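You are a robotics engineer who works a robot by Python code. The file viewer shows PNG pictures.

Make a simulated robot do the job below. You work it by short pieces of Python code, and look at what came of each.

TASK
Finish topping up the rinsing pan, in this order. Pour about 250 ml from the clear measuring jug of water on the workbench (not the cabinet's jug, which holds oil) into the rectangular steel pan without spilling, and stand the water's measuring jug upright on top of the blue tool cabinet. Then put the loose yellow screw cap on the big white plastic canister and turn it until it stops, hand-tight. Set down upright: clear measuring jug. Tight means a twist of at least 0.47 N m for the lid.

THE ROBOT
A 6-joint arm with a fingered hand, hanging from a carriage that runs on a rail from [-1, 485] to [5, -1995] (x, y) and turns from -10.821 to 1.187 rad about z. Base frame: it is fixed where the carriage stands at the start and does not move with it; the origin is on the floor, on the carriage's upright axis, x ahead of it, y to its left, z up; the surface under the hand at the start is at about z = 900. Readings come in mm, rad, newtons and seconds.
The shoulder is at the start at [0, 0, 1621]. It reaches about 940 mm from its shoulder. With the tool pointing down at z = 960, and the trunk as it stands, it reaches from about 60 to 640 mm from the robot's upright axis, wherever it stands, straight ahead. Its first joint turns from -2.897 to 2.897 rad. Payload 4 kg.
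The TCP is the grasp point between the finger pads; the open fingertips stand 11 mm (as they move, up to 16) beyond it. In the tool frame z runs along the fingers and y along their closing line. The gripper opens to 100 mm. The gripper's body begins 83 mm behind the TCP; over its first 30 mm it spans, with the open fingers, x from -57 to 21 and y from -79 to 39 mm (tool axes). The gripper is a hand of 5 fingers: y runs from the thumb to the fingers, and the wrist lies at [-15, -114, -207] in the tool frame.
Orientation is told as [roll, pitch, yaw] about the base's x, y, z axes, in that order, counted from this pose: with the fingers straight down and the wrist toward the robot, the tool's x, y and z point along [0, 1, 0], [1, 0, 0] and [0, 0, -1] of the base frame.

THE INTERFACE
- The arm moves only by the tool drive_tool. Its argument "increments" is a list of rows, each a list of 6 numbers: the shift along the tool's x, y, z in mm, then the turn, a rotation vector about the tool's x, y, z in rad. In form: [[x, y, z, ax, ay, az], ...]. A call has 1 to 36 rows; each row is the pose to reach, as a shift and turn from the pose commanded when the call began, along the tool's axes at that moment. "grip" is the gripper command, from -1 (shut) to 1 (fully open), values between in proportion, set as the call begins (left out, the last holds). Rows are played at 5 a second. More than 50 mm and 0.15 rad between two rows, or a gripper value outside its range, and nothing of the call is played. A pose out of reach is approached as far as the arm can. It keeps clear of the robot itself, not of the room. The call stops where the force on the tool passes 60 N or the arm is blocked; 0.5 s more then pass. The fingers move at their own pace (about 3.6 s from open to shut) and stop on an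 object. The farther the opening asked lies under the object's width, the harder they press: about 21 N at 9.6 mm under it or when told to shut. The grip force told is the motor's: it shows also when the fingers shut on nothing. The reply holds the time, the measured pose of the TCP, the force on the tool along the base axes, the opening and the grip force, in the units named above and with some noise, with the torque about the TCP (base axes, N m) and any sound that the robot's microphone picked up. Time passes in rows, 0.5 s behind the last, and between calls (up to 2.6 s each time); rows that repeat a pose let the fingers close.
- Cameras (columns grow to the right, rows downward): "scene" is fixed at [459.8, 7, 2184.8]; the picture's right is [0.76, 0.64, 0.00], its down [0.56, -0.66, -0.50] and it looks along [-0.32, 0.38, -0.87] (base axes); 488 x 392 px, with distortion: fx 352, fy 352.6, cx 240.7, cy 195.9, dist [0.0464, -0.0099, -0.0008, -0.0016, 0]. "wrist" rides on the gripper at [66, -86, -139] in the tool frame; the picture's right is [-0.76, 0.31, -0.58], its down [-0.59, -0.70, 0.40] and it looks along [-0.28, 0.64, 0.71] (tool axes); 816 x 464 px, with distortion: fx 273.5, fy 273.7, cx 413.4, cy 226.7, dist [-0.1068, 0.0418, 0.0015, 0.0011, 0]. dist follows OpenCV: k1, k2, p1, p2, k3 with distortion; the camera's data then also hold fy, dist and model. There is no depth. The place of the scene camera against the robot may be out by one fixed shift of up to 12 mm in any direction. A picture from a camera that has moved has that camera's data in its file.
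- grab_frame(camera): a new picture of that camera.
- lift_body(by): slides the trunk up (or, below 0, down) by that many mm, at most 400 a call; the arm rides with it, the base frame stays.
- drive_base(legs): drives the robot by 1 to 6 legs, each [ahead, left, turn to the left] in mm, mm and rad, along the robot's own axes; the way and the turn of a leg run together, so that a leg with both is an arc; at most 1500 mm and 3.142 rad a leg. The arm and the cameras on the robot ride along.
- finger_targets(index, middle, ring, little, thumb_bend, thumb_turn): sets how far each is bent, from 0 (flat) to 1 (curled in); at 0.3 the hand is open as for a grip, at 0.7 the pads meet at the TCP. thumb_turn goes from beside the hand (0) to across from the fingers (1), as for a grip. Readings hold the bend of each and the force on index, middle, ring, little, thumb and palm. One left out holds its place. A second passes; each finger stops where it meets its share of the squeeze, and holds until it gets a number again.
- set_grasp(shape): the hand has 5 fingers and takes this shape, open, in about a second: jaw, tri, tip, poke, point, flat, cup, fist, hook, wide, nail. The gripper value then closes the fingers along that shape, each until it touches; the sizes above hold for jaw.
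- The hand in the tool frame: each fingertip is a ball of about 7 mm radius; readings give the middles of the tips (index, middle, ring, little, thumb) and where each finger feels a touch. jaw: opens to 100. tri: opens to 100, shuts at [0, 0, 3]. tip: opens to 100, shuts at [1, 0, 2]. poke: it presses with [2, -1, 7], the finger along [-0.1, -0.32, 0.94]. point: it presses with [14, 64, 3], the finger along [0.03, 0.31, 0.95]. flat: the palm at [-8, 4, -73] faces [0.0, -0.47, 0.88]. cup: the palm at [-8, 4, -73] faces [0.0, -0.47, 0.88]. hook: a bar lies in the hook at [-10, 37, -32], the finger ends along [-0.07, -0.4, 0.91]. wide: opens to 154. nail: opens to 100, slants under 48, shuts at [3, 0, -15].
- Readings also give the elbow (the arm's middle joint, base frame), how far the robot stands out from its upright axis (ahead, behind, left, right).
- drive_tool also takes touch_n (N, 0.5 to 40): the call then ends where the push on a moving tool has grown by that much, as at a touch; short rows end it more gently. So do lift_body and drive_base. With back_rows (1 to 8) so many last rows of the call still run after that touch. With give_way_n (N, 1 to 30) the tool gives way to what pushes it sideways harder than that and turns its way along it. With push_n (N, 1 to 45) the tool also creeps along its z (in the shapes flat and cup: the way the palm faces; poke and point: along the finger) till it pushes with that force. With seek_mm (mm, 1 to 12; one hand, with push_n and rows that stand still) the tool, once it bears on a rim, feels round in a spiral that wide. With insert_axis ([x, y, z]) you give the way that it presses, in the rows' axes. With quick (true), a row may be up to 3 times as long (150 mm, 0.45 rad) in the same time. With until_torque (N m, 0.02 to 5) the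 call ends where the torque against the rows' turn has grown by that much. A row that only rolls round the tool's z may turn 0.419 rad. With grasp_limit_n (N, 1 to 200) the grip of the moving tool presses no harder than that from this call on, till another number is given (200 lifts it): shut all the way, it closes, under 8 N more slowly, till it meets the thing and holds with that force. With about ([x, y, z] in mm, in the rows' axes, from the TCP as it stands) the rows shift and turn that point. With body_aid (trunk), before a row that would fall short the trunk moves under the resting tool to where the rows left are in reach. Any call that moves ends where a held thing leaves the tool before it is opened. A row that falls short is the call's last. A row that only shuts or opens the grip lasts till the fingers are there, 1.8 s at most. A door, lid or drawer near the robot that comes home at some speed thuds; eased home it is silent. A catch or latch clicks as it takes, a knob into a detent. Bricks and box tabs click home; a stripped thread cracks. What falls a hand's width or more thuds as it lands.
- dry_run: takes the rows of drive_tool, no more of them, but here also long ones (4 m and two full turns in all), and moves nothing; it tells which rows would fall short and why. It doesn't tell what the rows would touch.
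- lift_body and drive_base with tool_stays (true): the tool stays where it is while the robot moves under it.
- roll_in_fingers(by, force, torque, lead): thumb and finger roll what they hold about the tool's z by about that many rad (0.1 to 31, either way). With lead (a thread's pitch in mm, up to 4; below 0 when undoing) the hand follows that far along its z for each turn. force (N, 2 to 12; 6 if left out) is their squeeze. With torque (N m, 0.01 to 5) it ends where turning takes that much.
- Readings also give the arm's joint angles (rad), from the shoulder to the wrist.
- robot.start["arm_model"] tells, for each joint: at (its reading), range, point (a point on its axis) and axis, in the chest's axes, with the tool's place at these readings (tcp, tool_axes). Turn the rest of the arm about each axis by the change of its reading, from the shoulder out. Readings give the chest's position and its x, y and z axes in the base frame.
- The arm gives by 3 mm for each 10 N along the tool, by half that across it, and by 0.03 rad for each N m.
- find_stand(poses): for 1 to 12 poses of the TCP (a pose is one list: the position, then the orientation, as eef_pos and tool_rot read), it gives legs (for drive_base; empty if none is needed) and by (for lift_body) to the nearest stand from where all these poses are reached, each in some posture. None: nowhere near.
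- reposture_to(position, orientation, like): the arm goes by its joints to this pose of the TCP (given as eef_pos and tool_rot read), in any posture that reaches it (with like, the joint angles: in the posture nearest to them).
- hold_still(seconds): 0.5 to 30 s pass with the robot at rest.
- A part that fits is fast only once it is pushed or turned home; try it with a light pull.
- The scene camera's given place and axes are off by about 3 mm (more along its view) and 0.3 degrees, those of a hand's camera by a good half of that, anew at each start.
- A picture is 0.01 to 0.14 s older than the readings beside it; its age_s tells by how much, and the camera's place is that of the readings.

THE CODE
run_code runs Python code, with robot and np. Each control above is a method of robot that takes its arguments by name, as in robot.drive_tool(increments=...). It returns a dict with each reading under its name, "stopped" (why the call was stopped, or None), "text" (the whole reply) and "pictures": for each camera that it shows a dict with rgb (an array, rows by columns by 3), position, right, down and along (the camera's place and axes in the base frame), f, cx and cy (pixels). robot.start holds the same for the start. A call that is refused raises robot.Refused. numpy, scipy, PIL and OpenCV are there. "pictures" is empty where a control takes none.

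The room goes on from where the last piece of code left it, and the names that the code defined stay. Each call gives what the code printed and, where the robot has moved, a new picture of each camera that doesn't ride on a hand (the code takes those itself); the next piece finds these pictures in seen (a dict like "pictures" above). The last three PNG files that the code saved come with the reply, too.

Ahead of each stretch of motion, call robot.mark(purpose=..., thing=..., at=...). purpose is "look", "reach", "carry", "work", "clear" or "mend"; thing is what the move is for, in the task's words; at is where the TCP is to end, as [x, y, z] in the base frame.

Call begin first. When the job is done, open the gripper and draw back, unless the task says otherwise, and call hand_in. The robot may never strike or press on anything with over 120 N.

Request:
begin()

```text
The code runs in /workdir/runs/start0.
t: 0.0
eef_pos: [220.6, 627.3, 1260.4]
tool_rot: [0.0, 0.0, 0.001]
force: [-0.6, -0.5, 0.7]
torque: [-0.01, 0.02, 0.01]
width: 99.7
gripper_force: 0.0
shape: jaw
bend: [0.3, 0.3, 0.3, 0.3, 0.3, 0.98]
finger forces: [0.0, 0.0, 0.0, 0.0, 0.1, 0.0]
fingertips: [[5.8, 54.7, -0.2], [-10.8, 56.6, 4.1], [-27.2, 56.9, -0.1], [-43.0, 52.4, -20.3], [0.0, -57.5, 4.0]]
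joint angles: [-1.524, 1.189, 0.0, 0.333, 1.461, -0.922, 0.08]
elbow: [18.8, 357.7, 1519.3]
trunk travel left (down, up): [-574.0, 26.0]
robot x, y, heading: [1.5, 1.4, 0.0]
stands out: [291.0, 94.0, 710.0, 94.0]
chest position: [-1.2, -0.4, 1621.1]
chest axes: [[1.0, 0.0, 0.0], [0.0, 1.0, 0.0], [0.0, 0.0, 1.0]]
at 0 s; pictures: scene
```

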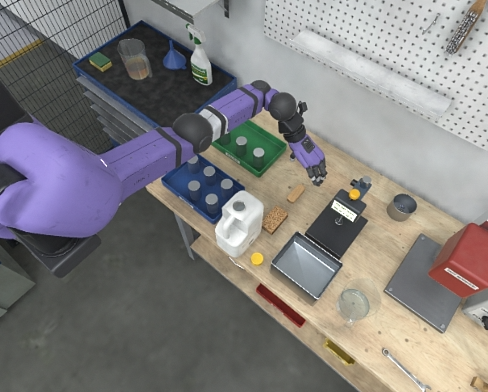

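```python
import numpy as np, cv2
from PIL import Image
s=robot.start
for k,v in s.items():
    if k not in('pictures','text'): print(k,v)
for k,p in s['pictures'].items():
    print(k,{a:b for a,b in p.items() if a!='rgb'})
a=robot.grab_frame(camera='scene'); b=robot.grab_frame(camera='wrist')
print(a['text'], b['text'])
ps=a['pictures']['scene']; pw=b['pictures']['wrist']
print({a:b for a,b in pw.items() if a!='rgb'})
Image.fromarray(ps['rgb']).resize((488*3,392*3),Image.LANCZOS).save('s.png')
Image.fromarray(pw['rgb']).resize((816*2,464*2),Image.LANCZOS).save('w.png')
```

```text
stopped None
t 0.0
eef_pos [220.6, 627.3, 1260.4]
tool_rot [0.0, 0.0, 0.001]
force [-0.6, -0.5, 0.7]
torque [-0.01, 0.02, 0.01]
width 99.7
gripper_force 0.0
shape jaw
bend [0.3, 0.3, 0.3, 0.3, 0.3, 0.98]
finger forces [0.0, 0.0, 0.0, 0.0, 0.1, 0.0]
fingertips [[5.8, 54.7, -0.2], [-10.8, 56.6, 4.1], [-27.2, 56.9, -0.1], [-43.0, 52.4, -20.3], [0.0, -57.5, 4.0]]
joint angles [-1.524, 1.189, 0.0, 0.333, 1.461, -0.922, 0.08]
elbow [18.8, 357.7, 1519.3]
trunk travel left (down, up) [-574.0, 26.0]
robot x, y, heading [1.5, 1.4, 0.0]
stands out [291.0, 94.0, 710.0, 94.0]
chest position [-1.2, -0.4, 1621.1]
chest axes [[1.0, 0.0, 0.0], [0.0, 1.0, 0.0], [0.0, 0.0, 1.0]]
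arm_model {'at': [-1.52402, 1.18892, 0.0, 0.33353, 1.46014, -0.92118, 0.08011], 'range': [[-2.86234, 2.86234], [-1.15192, 2.16421], [0.0, 0.0], [0.03491, 2.56563], [-1.46608, 1.46608], [-2.00713, 2.00713], [-3.00197, 3.00197]], 'point': [[0.0, 0.0, 102.8], [0.0, 0.0, 0.0], [4.8, 103.2, -41.5], [16.8, 358.0, -103.5], [28.4, 605.4, -153.1], [106.3, 610.3, -153.5], [148.4, 610.3, -209.4]], 'axis': [[0.0, 0.0, -1.0], [0.9989, -0.0468, 0.0], [0.0, 0.0, 0.0], [0.9989, -0.0468, 0.0], [-0.0023, -0.0483, -0.9988], [0.0639, -0.9968, 0.0481], [0.6018, 0.0001, -0.7987]], 'slides': [False, False, False, False, False, False, False], 'tcp': [220.5, 625.4, -360.4], 'tool_axes': [[0.0, 1.0, 0.0001], [1.0, 0.0, 0.0], [0.0, 0.0001, -1.0]]}
scene {'position': array([ 459.8,    7. , 2184.8]), 'right': array([0.7648, 0.6443, 0.    ]), 'down': array([ 0.5576, -0.6619, -0.501 ]), 'along': array([-0.3228,  0.3831, -0.8655]), 'f': 352.0, 'cx': 240.7, 'cy': 195.9, 'fy': 352.6, 'dist': array([ 0.0464, -0.0099, -0.0008, -0.0016,  0.    ]), 'model': 'radial', 'age_s': 0.062}
wrist {'position': array([ 135.7,  691.5, 1399.9]), 'right': array([ 0.3081, -0.7562,  0.5773]), 'down': array([-0.7025, -0.59  , -0.398 ]), 'along': array([ 0.6416, -0.2829, -0.713 ]), 'f': 273.5, 'cx': 413.4, 'cy': 226.7, 'fy': 273.7, 'dist': array([-0.1068,  0.0418,  0.0015,  0.0011,  0.    ]), 'model': 'radial', 'age_s': 0.031}
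taken taken
{'position': array([ 135.7,  691.5, 1399.9]), 'right': array([ 0.3081, -0.7562,  0.5773]), 'down': array([-0.7025, -0.59  , -0.398 ]), 'along': array([ 0.6416, -0.2829, -0.713 ]), 'f': 273.5, 'cx': 413.4, 'cy': 226.7, 'fy': 273.7, 'dist': array([-0.1068,  0.0418,  0.0015,  0.0011,  0.    ]), 'model': 'radial', 'age_s': 0.031}
at 0 s; pictures: s.png, w.png
```

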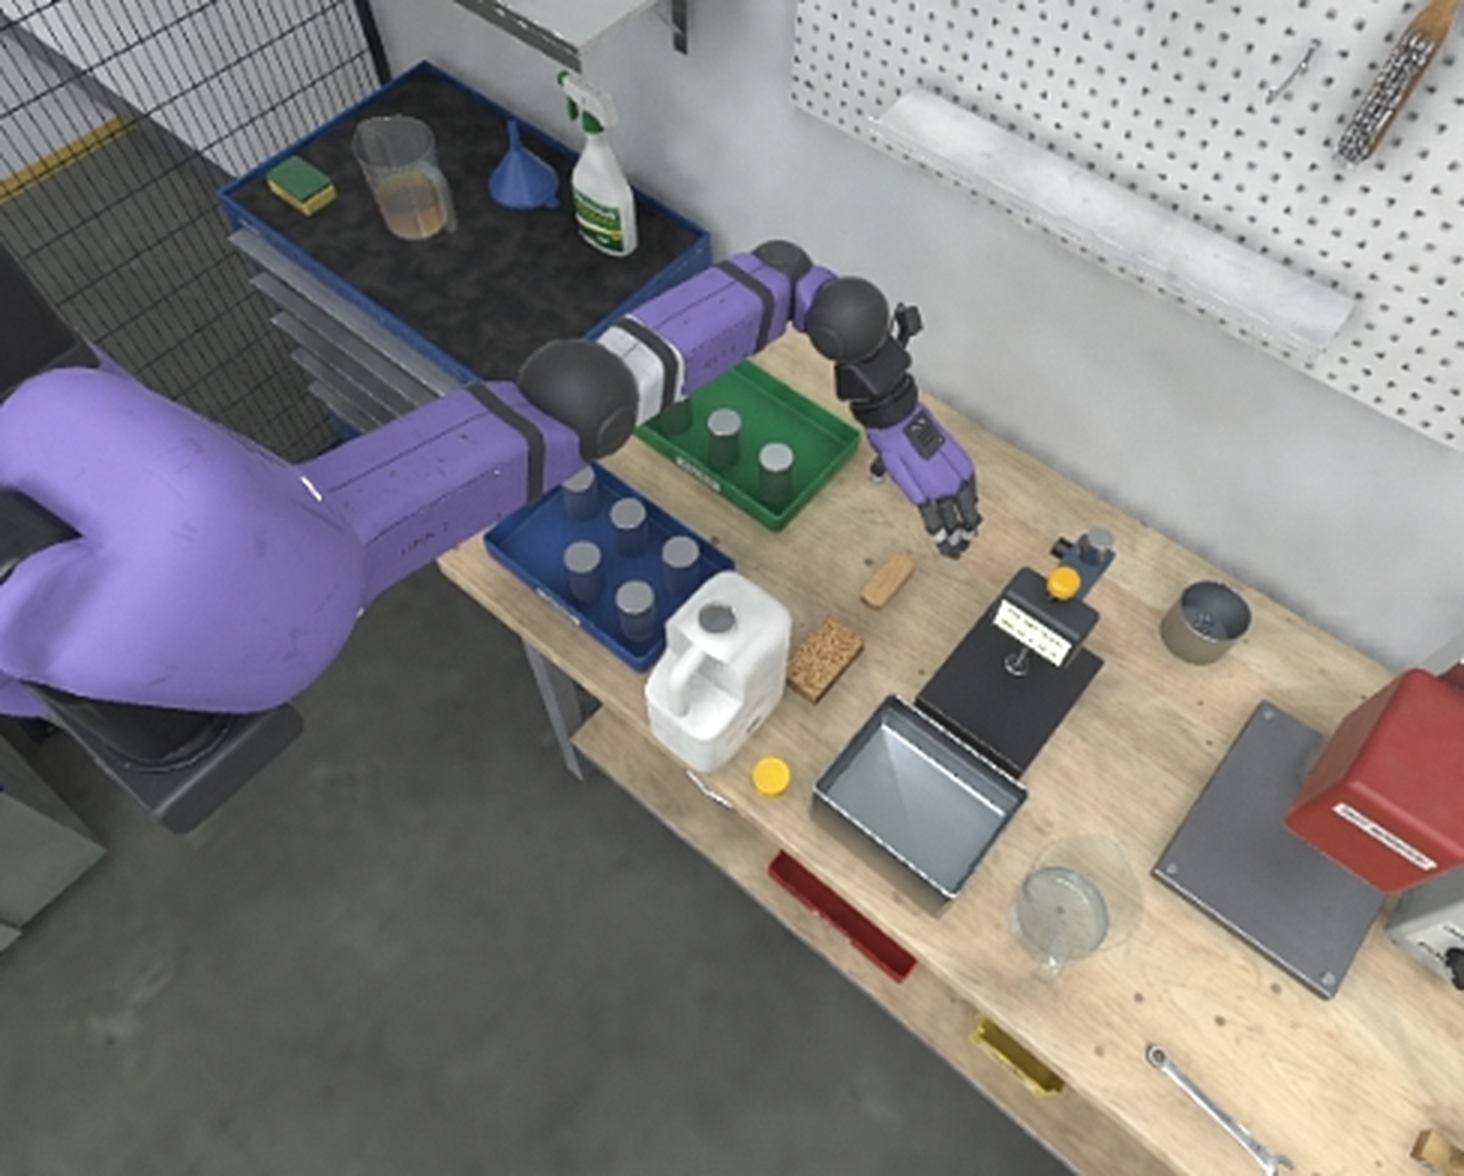

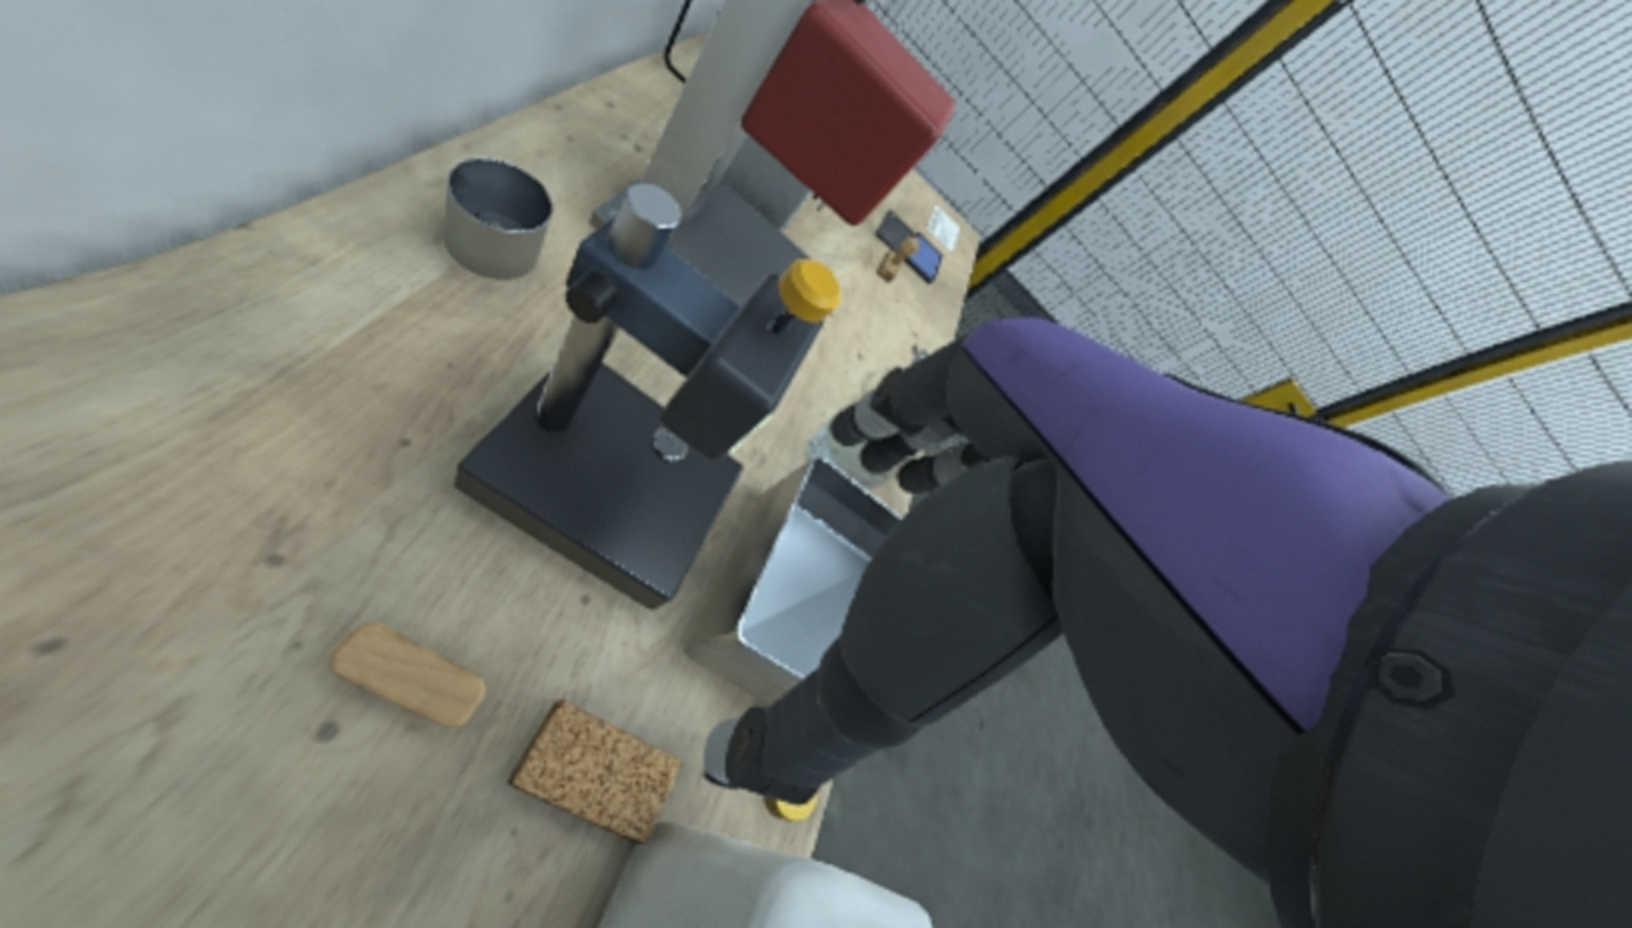

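```python
from scipy.spatial.transform import Rotation as Rot
from scipy.optimize import least_squares
def avg(cam,n=10):
    ims=[];
    for i in range(n):
        p=robot.grab_frame(camera=cam)['pictures'][cam]; ims.append(p['rgb'].astype(np.float32))
    p=dict(p); p['f32']=np.mean(ims,0); p['rgb']=np.clip(p['f32']+.5,0,255).astype(np.uint8); return p
def K(p): return np.array([[p['f'],0,p['cx']],[0,p['fy'],p['cy']],[0,0,1.]])
def Rc(p): return np.array([p['right'],p['down'],p['along']],float)
def ray(p,uv):
    uv=np.array(uv,float).reshape(-1,1,2)
    n=cv2.undistortPointsIter(uv,K(p),np.array(p['dist'],float),None,None,(3,100,1e-9)).reshape(-1,2)
    d=np.c_[n,np.ones(len(n))]@Rc(p)
    return d/np.linalg.norm(d,axis=1,keepdims=True)
def bp(p,uv,z):
    d=ray(p,uv); o=np.array(p['position'],float)
    r=o+d*((z-o[2])/d[:,2])[:,None]
    return r[0] if len(r)==1 else r
def proj(p,X):
    X=np.array(X,float).reshape(-1,3)
    c=(X-np.array(p['position']))@Rc(p).T
    x=c[:,0]/c[:,2]; y=c[:,1]/c[:,2]; r2=x*x+y*y
    k1,k2,p1,p2,k3=p['dist']
    f=1+k1*r2+k2*r2*r2+k3*r2**3
    xd=x*f+2*p1*x*y+p2*(r2+2*x*x); yd=y*f+p1*(r2+2*y*y)+2*p2*x*y
    return np.c_[p['f']*xd+p['cx'],p['fy']*yd+p['cy']]
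def tri(obs):
    A=np.zeros((3,3));b=np.zeros(3);L=[]
    for p,uv in obs:
        d=ray(p,uv)[0];o=np.array(p['position'],float);M=np.eye(3)-np.outer(d,d);A+=M;b+=M@o;L.append((M,o))
    X=np.linalg.solve(A,b)
    return X,[float(np.linalg.norm(M@(X-o))) for M,o in L]
def crop(p,box,sc,name,pts=None,lines=None,grid=10,stretch=False):
    x0,y0,x1,y1=box
    src=p['f32'] if 'f32' in p else p['rgb'].astype(np.float32)
    im=cv2.resize(src[y0:y1,x0:x1],None,fx=sc,fy=sc,interpolation=cv2.INTER_CUBIC)
    if stretch:
        lo,hi=np.percentile(im,[1,99.5]) if stretch is True else stretch; im=(im-lo)/(hi-lo)*255
    im=np.ascontiguousarray(np.clip(im,0,255).astype(np.uint8))
    T=lambda u,v:(int(round((u-x0+.5)*sc-.5)),int(round((v-y0+.5)*sc-.5)))
    if grid:
        for u in range((x0//grid+1)*grid,x1,grid):
            a=T(u,y0); cv2.line(im,(a[0],0),(a[0],8),(255,0,0),1); cv2.putText(im,str(u),(a[0]-12,20),0,.4,(255,0,0),1)
            for v in range((y0//grid+1)*grid,y1,grid): cv2.circle(im,T(u,v),1,(255,0,0),-1)
        for v in range((y0//grid+1)*grid,y1,grid):
            a=T(x0,v); cv2.line(im,(0,a[1]),(8,a[1]),(255,0,0),1); cv2.putText(im,str(v),(10,a[1]+4),0,.4,(255,0,0),1)
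    if pts is not None:
        for u,v in pts: cv2.circle(im,T(u,v),2,(255,0,255),-1)
    if lines is not None:
        for l in lines:
            cv2.polylines(im,[np.array([T(*q) for q in l],np.int32)],False,(0,255,0),1,cv2.LINE_AA)
    Image.fromarray(im).save(name)
np.set_printoptions(precision=3,suppress=True,linewidth=150)
S0=avg('scene',24); W0=avg('wrist',10)
crop(S0,(320,262,400,338),14,'a.png',stretch=(90,235))
crop(S0,(205,180,350,310),8,'b.png')
crop(S0,(65,10,245,140),7,'c.png')
print(robot.grab_frame(camera='scene').keys())
```

```text
dict_keys(['stopped', 'text', 'taken', 'pictures'])
at 0 s; pictures: a.png, b.png, c.png
```

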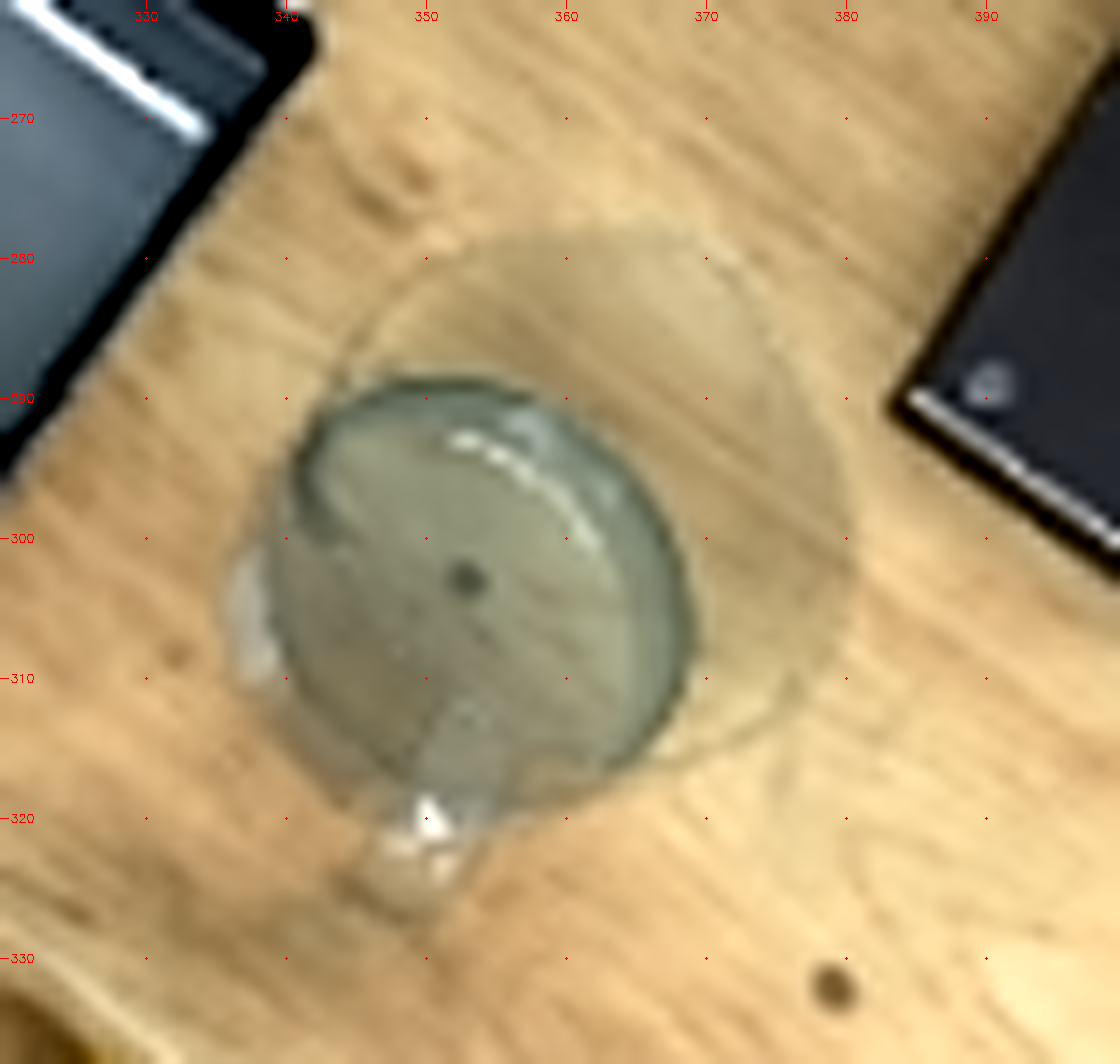

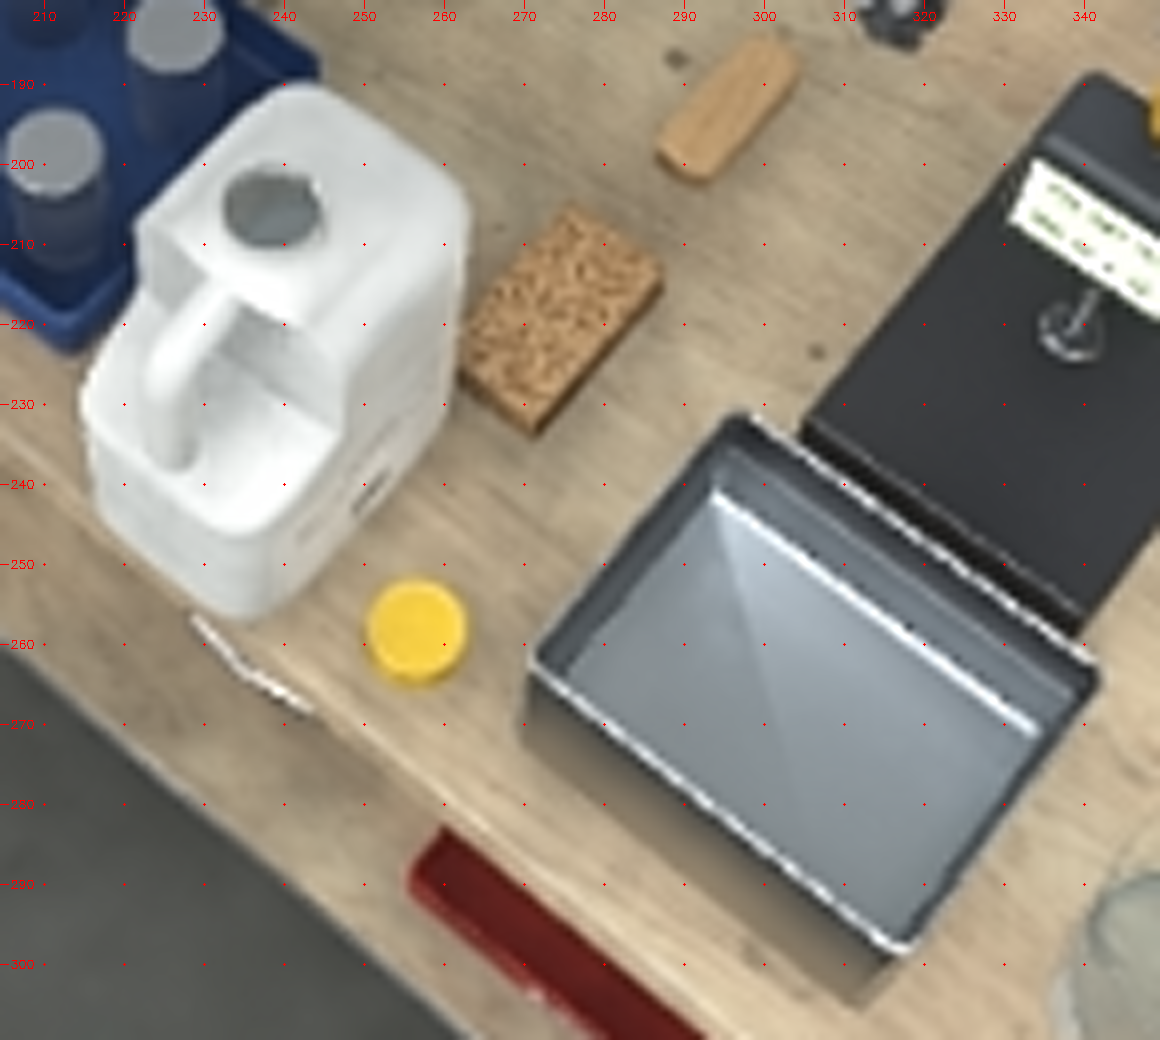

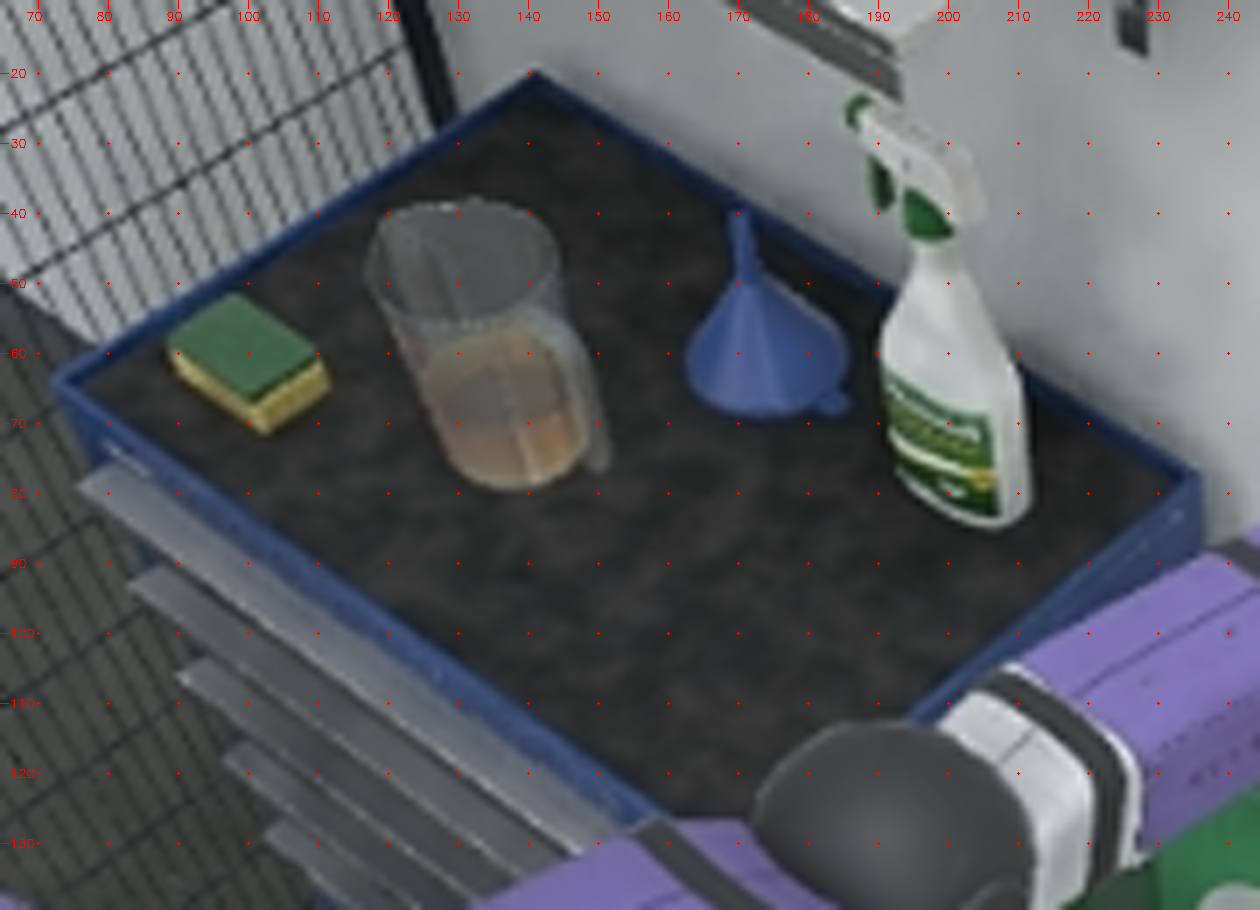

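```python
def top(p,z,xr,yr,sc,name,g=50):
    xs=np.arange(xr[0],xr[1],1/sc); ys=np.arange(yr[1],yr[0],-1/sc)
    X,Y=np.meshgrid(xs,ys); uv=proj(p,np.c_[X.ravel(),Y.ravel(),np.full(X.size,z)]).reshape(*X.shape,2).astype(np.float32)
    im=cv2.remap(p['rgb'],uv[...,0],uv[...,1],cv2.INTER_CUBIC)
    for x in range((xr[0]//g+1)*g,xr[1],g):
        cv2.putText(im,str(x),(int((x-xr[0])*sc)-12,14),0,.38,(255,0,0),1)
        for y in range((yr[0]//g+1)*g,yr[1],g): cv2.circle(im,(int((x-xr[0])*sc),int((yr[1]-y)*sc)),2,(255,0,0),-1)
    for y in range((yr[0]//g+1)*g,yr[1],g): cv2.putText(im,str(y),(2,int((yr[1]-y)*sc)+4),0,.4,(255,0,0),1)
    Image.fromarray(im).save(name)
top(S0,900,(-1100,1100),(0,1200),0.75,'a.png',100)
crop(W0,(140,70,480,464),3,'b.png',grid=20)
crop(S0,(260,160,440,310),7,'c.png')
```

```text
at 0 s; pictures: a.png, b.png, c.png
```

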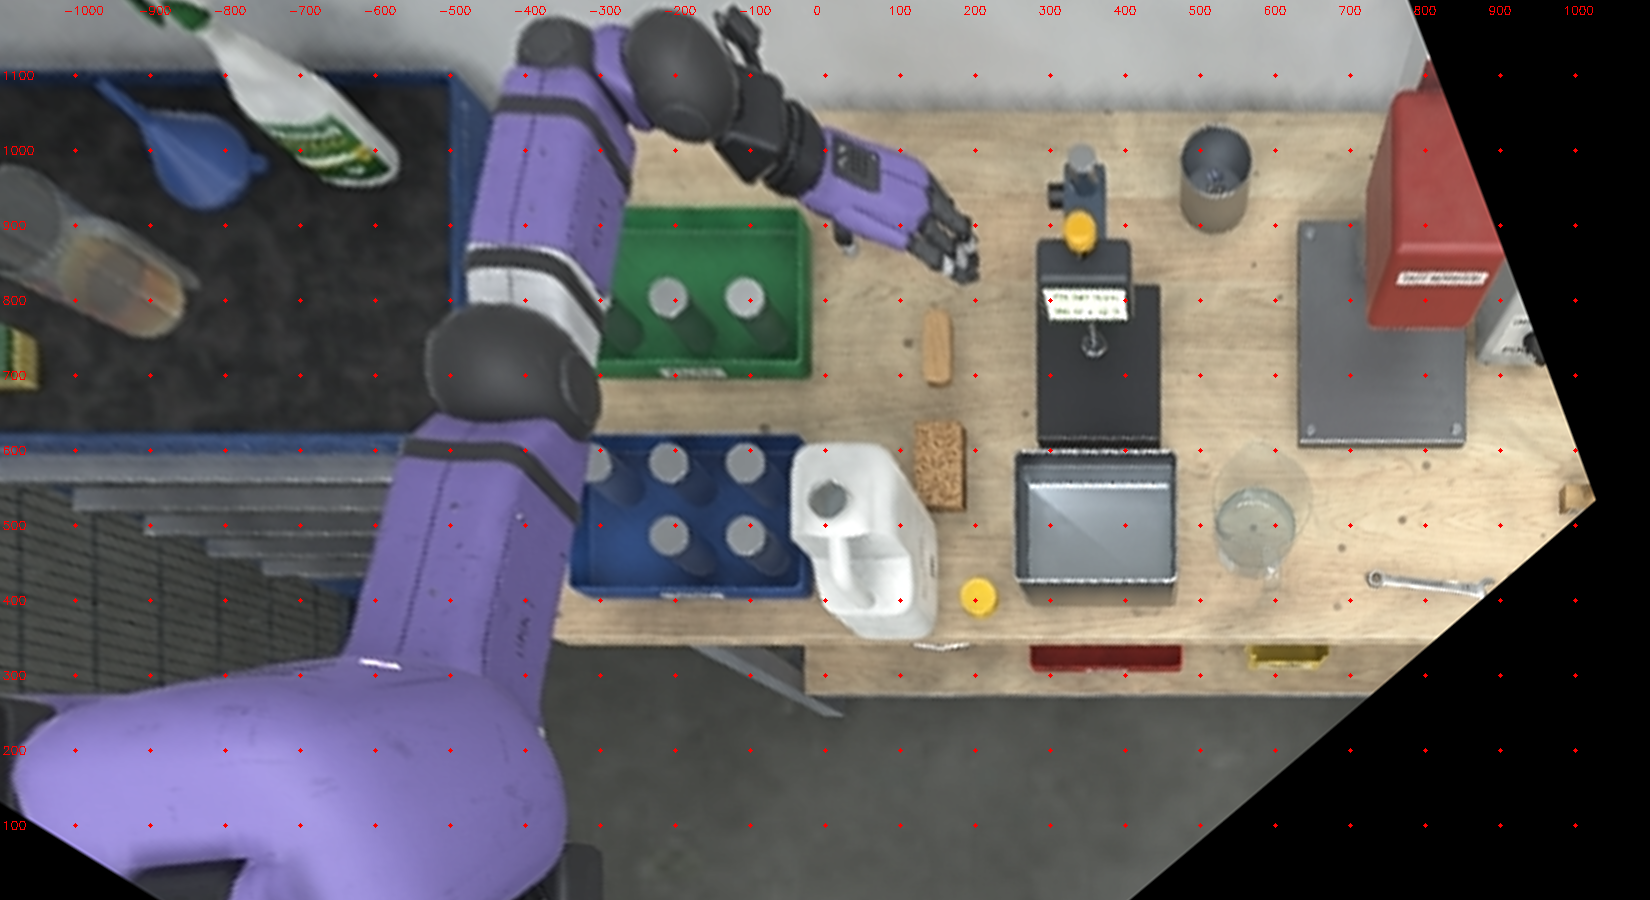

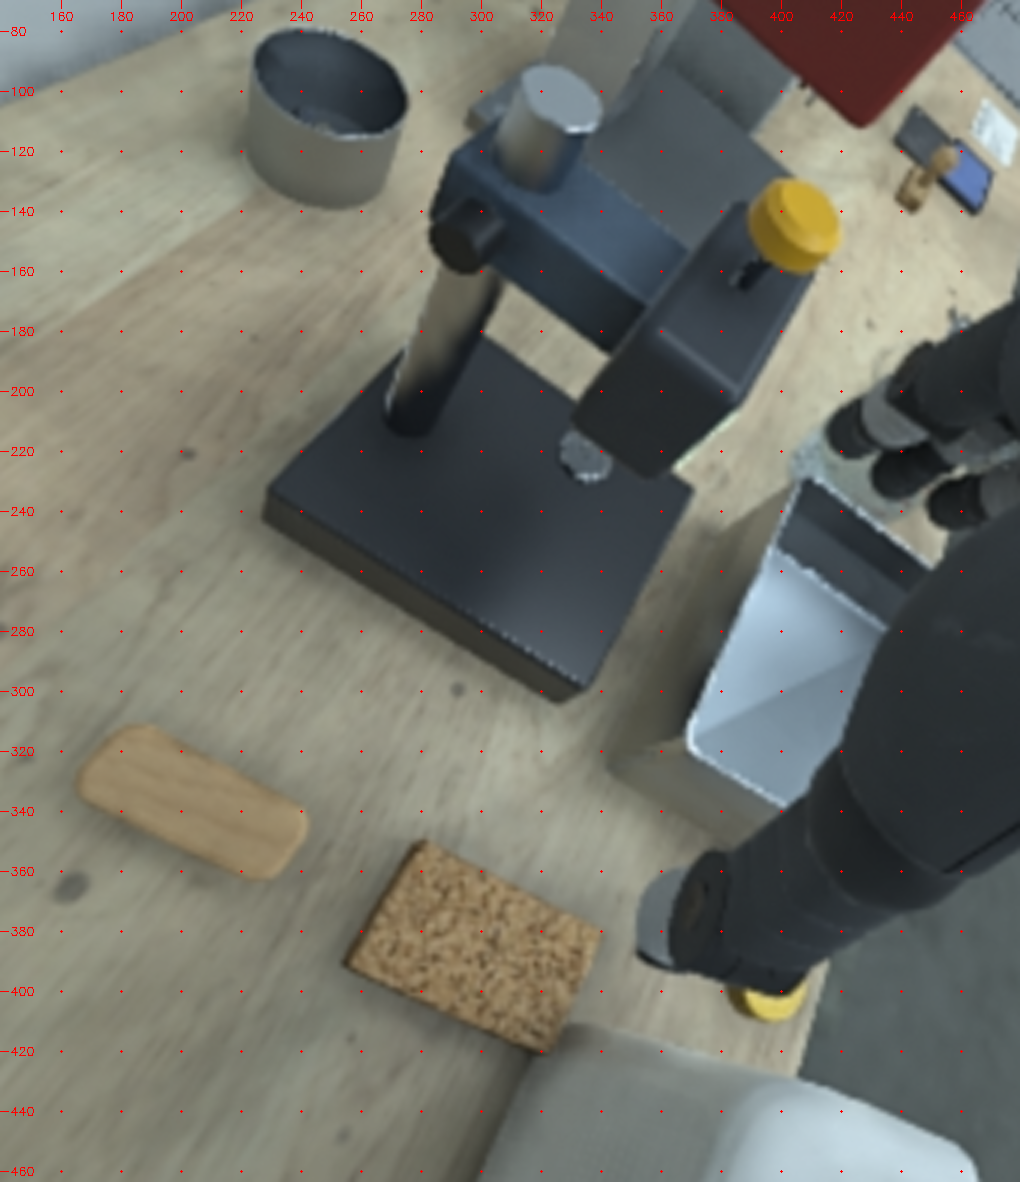

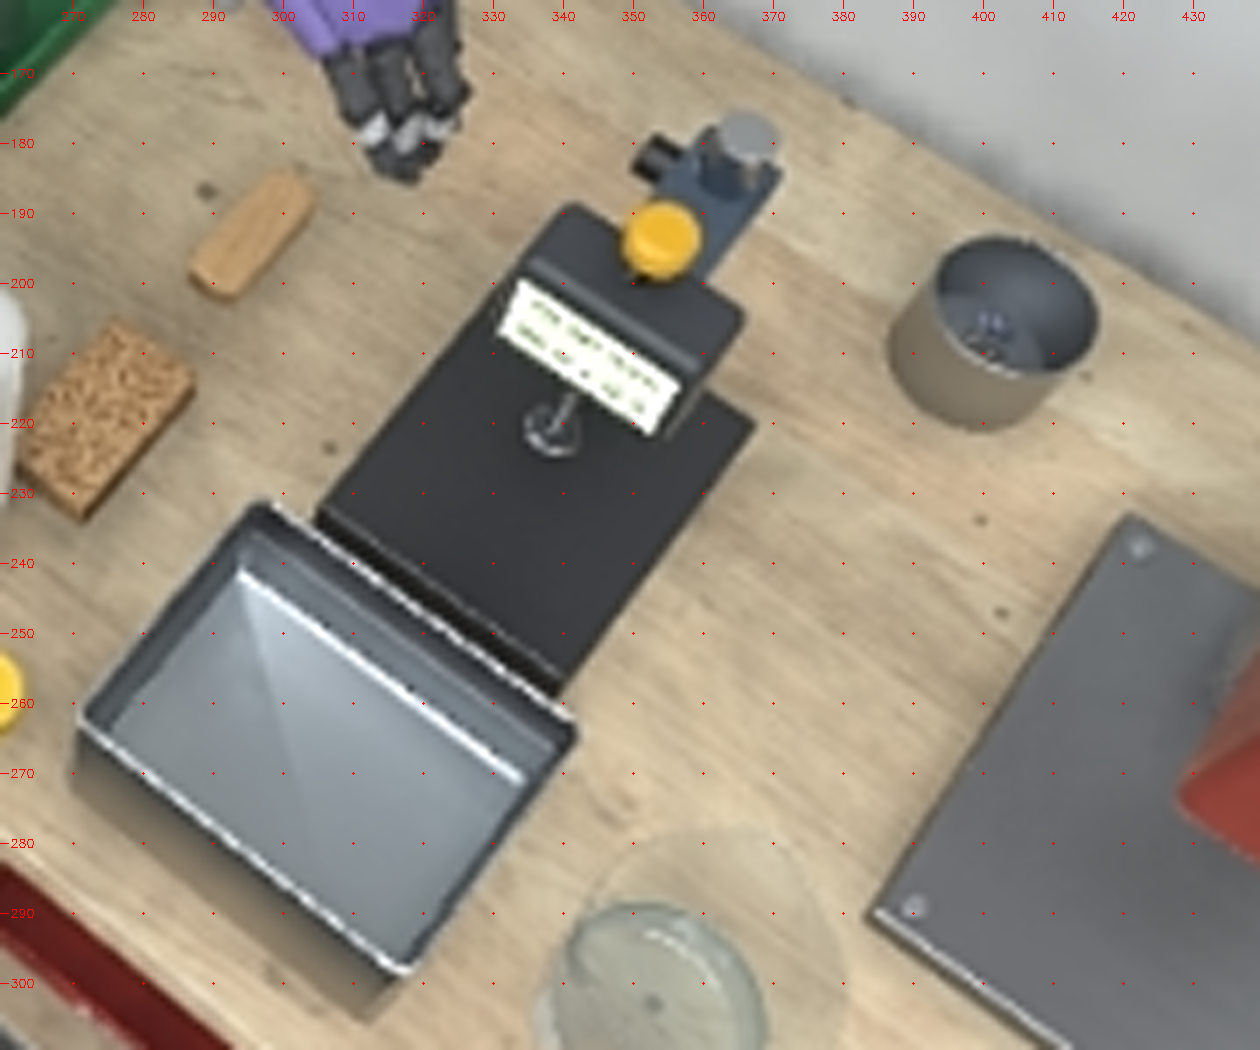

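```python
for n,a,b in [('knot',(289,186.8),(163.3,365.2)),('knot2',(306.6,223.4),(292.2,299.5)),('pan corner BL',(296.7,231.3),(369,318)),('pan BR',(341.5,263.5),(408,229)),
  ('knob',(354,193.7),(404.5,144.5)),('col',(366.3,178.8),(326.5,102.5)),('gauge base FL',(305.3,232.5),(334,298)),('gauge base FR',(340,257),(371,233)),('cork',(276,205),(254.5,390.5)),('cork2',(287.3,213.5),(280.5,349.5)),('red',(428,273.5),(426,112))]:
    print(n,*tri([(S0,a),(W0,b)]))
print(bp(S0,(289,186.8),900),bp(W0,(163.3,365.2),900),bp(S0,(306.6,223.4),900),bp(W0,(292.2,299.5),900))
am=s['arm_model']
Q0=np.array(am['at']);PT=np.array(am['point']);AX=np.array(am['axis']);RG=np.array(am['range'])
TCP0=np.array(am['tcp']);TA0=np.array(am['tool_axes']).T
R0=np.array([[0,1,0],[1,0,0],[0,0,-1.]]).T
def fk(q,full=False):
    R=np.eye(3);t=np.zeros(3);pts=[]
    for i in range(7):
        pts.append(R@PT[i]+t)
        if i==2: continue
        Ri=Rot.from_rotvec(AX[i]/np.linalg.norm(AX[i])*(q[i]-Q0[i])).as_matrix()
        t=R@(PT[i]-Ri@PT[i])+t; R=R@Ri
    if full: return R@TCP0+t,R@TA0,np.array(pts)
    return R@TCP0+t,R@TA0
p,R,pts=fk(np.zeros(7),True);print(p,R,pts)
print(TA0.T@AX[6], TA0.T@(PT[5]-TCP0),TA0.T@(PT[6]-TCP0))
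```

```text
knot [118.425 735.097 917.669] [4.310756057177622, 4.310756057177639]
knot2 [271.211 644.822 913.622] [3.814931570333603, 3.814931570333586]
pan corner BL [ 276.978  544.045 1015.531] [3.2249106761769535, 3.2249106761770823]
pan BR [ 464.52   545.557 1016.046] [3.5152625239857076, 3.515262523985719]
knob [ 370.901  667.966 1228.156] [1.9921315790362257, 1.9921315790360932]
col [ 369.426  756.21  1207.034] [0.7360244405065662, 0.7360244405067886]
gauge base FL [296.278 591.181 953.041] [5.119074722289812, 5.119074722289831]
gauge base FR [447.753 591.174 956.069] [4.112741191216574, 4.112741191216761]
cork [133.734 622.523 932.578] [4.538889902342712, 4.538889902342706]
cork2 [192.398 620.743 934.792] [5.257376294457162, 5.257376294457067]
red [ 684.291  651.737 1102.338] [2.434115693484855, 2.4341156934847694]
[109.795 743.216 900.   ] [121.768 738.735 900.   ] [266.233 649.07  900.   ] [278.309 645.745 900.   ]
[ -33.361   14.997 -932.947] [[ 0.     0.799 -0.602]
 [ 1.     0.     0.   ]
 [ 0.    -0.602 -0.799]] [[   0.       0.     102.8  ]
 [   0.       0.       0.   ]
 [  -0.01     0.035 -111.335]
 [  37.515   -0.029 -371.148]
 [  -0.057   -0.036 -620.928]
 [  -0.043   -0.106 -698.983]
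 [  -0.064   -0.104 -768.963]]
[0.    0.602 0.799] [ -15.079 -114.2   -206.902] [ -15.085  -72.1   -151.002]
at 0 s; pictures: none, as the robot has not moved
```

```python
crop(S0,(110,30,162,86),18,'a.png',stretch=(30,150))
def circ(c,r,z,n=60):
    a=np.linspace(0,2*np.pi,n); return np.c_[c[0]+r*np.cos(a),c[1]+r*np.sin(a),np.full(n,z)]
def fitc(P):
    A=np.c_[2*P[:,:2],np.ones(len(P))];x=np.linalg.lstsq(A,(P[:,:2]**2).sum(1),rcond=None)[0];r=np.sqrt(x[2]+x[0]**2+x[1]**2)
    return x[:2],r,np.std(np.linalg.norm(P[:,:2]-x[:2],axis=1))
rim=[(343.5,288),(346,284),(350,280.5),(379.5,294),(380.8,300),(379.5,307),(376,312),(370,315),(341.3,295),(342.5,300)]
wat=[(340.7,294),(345,289.7),(352,288.3),(360,291),(366,297),(369.3,306),(367,313.5),(361,317.8),(345,314.5),(340,308),(338.5,302)]
bot=[(335.6,304),(337,310.5),(341,316),(346,319.3),(352,320.5),(357,319.5)]
for z in (1030,1050,1070): print('rim',z,fitc(bp(S0,rim,z)),'spout',bp(S0,(368.5,277.8),z),'handle',bp(S0,(353,312),z-10),bp(S0,(350.5,320),z-20))
for z in (940,960,980): print('wat',z,fitc(bp(S0,wat,z)))
print('bot',fitc(bp(S0,bot,905)))
crop(S0,(265,85,345,195),10,'b.png',stretch=(0,200))
crop(W0,(330,130,816,464),3,'c.png',grid=20,stretch=(10,120))
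```

```text
rim 1030 (array([569.696, 480.806]), np.float64(60.72345296602471), np.float64(1.372533648772015)) spout [ 556.312  551.747 1030.   ] handle [ 575.106  426.739 1020.   ] [ 582.741  403.849 1010.   ]
rim 1050 (array([567.792, 472.6  ]), np.float64(59.671782495539055), np.float64(1.3487627161642284)) spout [ 554.64   542.313 1050.   ] handle [ 573.126  419.532 1040.   ] [ 580.648  397.093 1030.   ]
rim 1070 (array([565.889, 464.394]), np.float64(58.620112025056805), np.float64(1.3249917835563911)) spout [ 552.969  532.879 1070.   ] handle [ 571.146  412.325 1060.   ] [ 578.555  390.337 1050.   ]
wat 940 (array([569.833, 482.35 ]), np.float64(51.491817305383165), np.float64(0.5437998069932417))
wat 960 (array([568.065, 474.713]), np.float64(50.66450661602977), np.float64(0.5350626635646671))
wat 980 (array([566.297, 467.075]), np.float64(49.83719592667763), np.float64(0.5263255201360661))
bot (array([566.736, 477.719]), np.float64(48.53511344658059), np.float64(0.09629548215899122))
at 0 s; pictures: a.png, b.png, c.png
```

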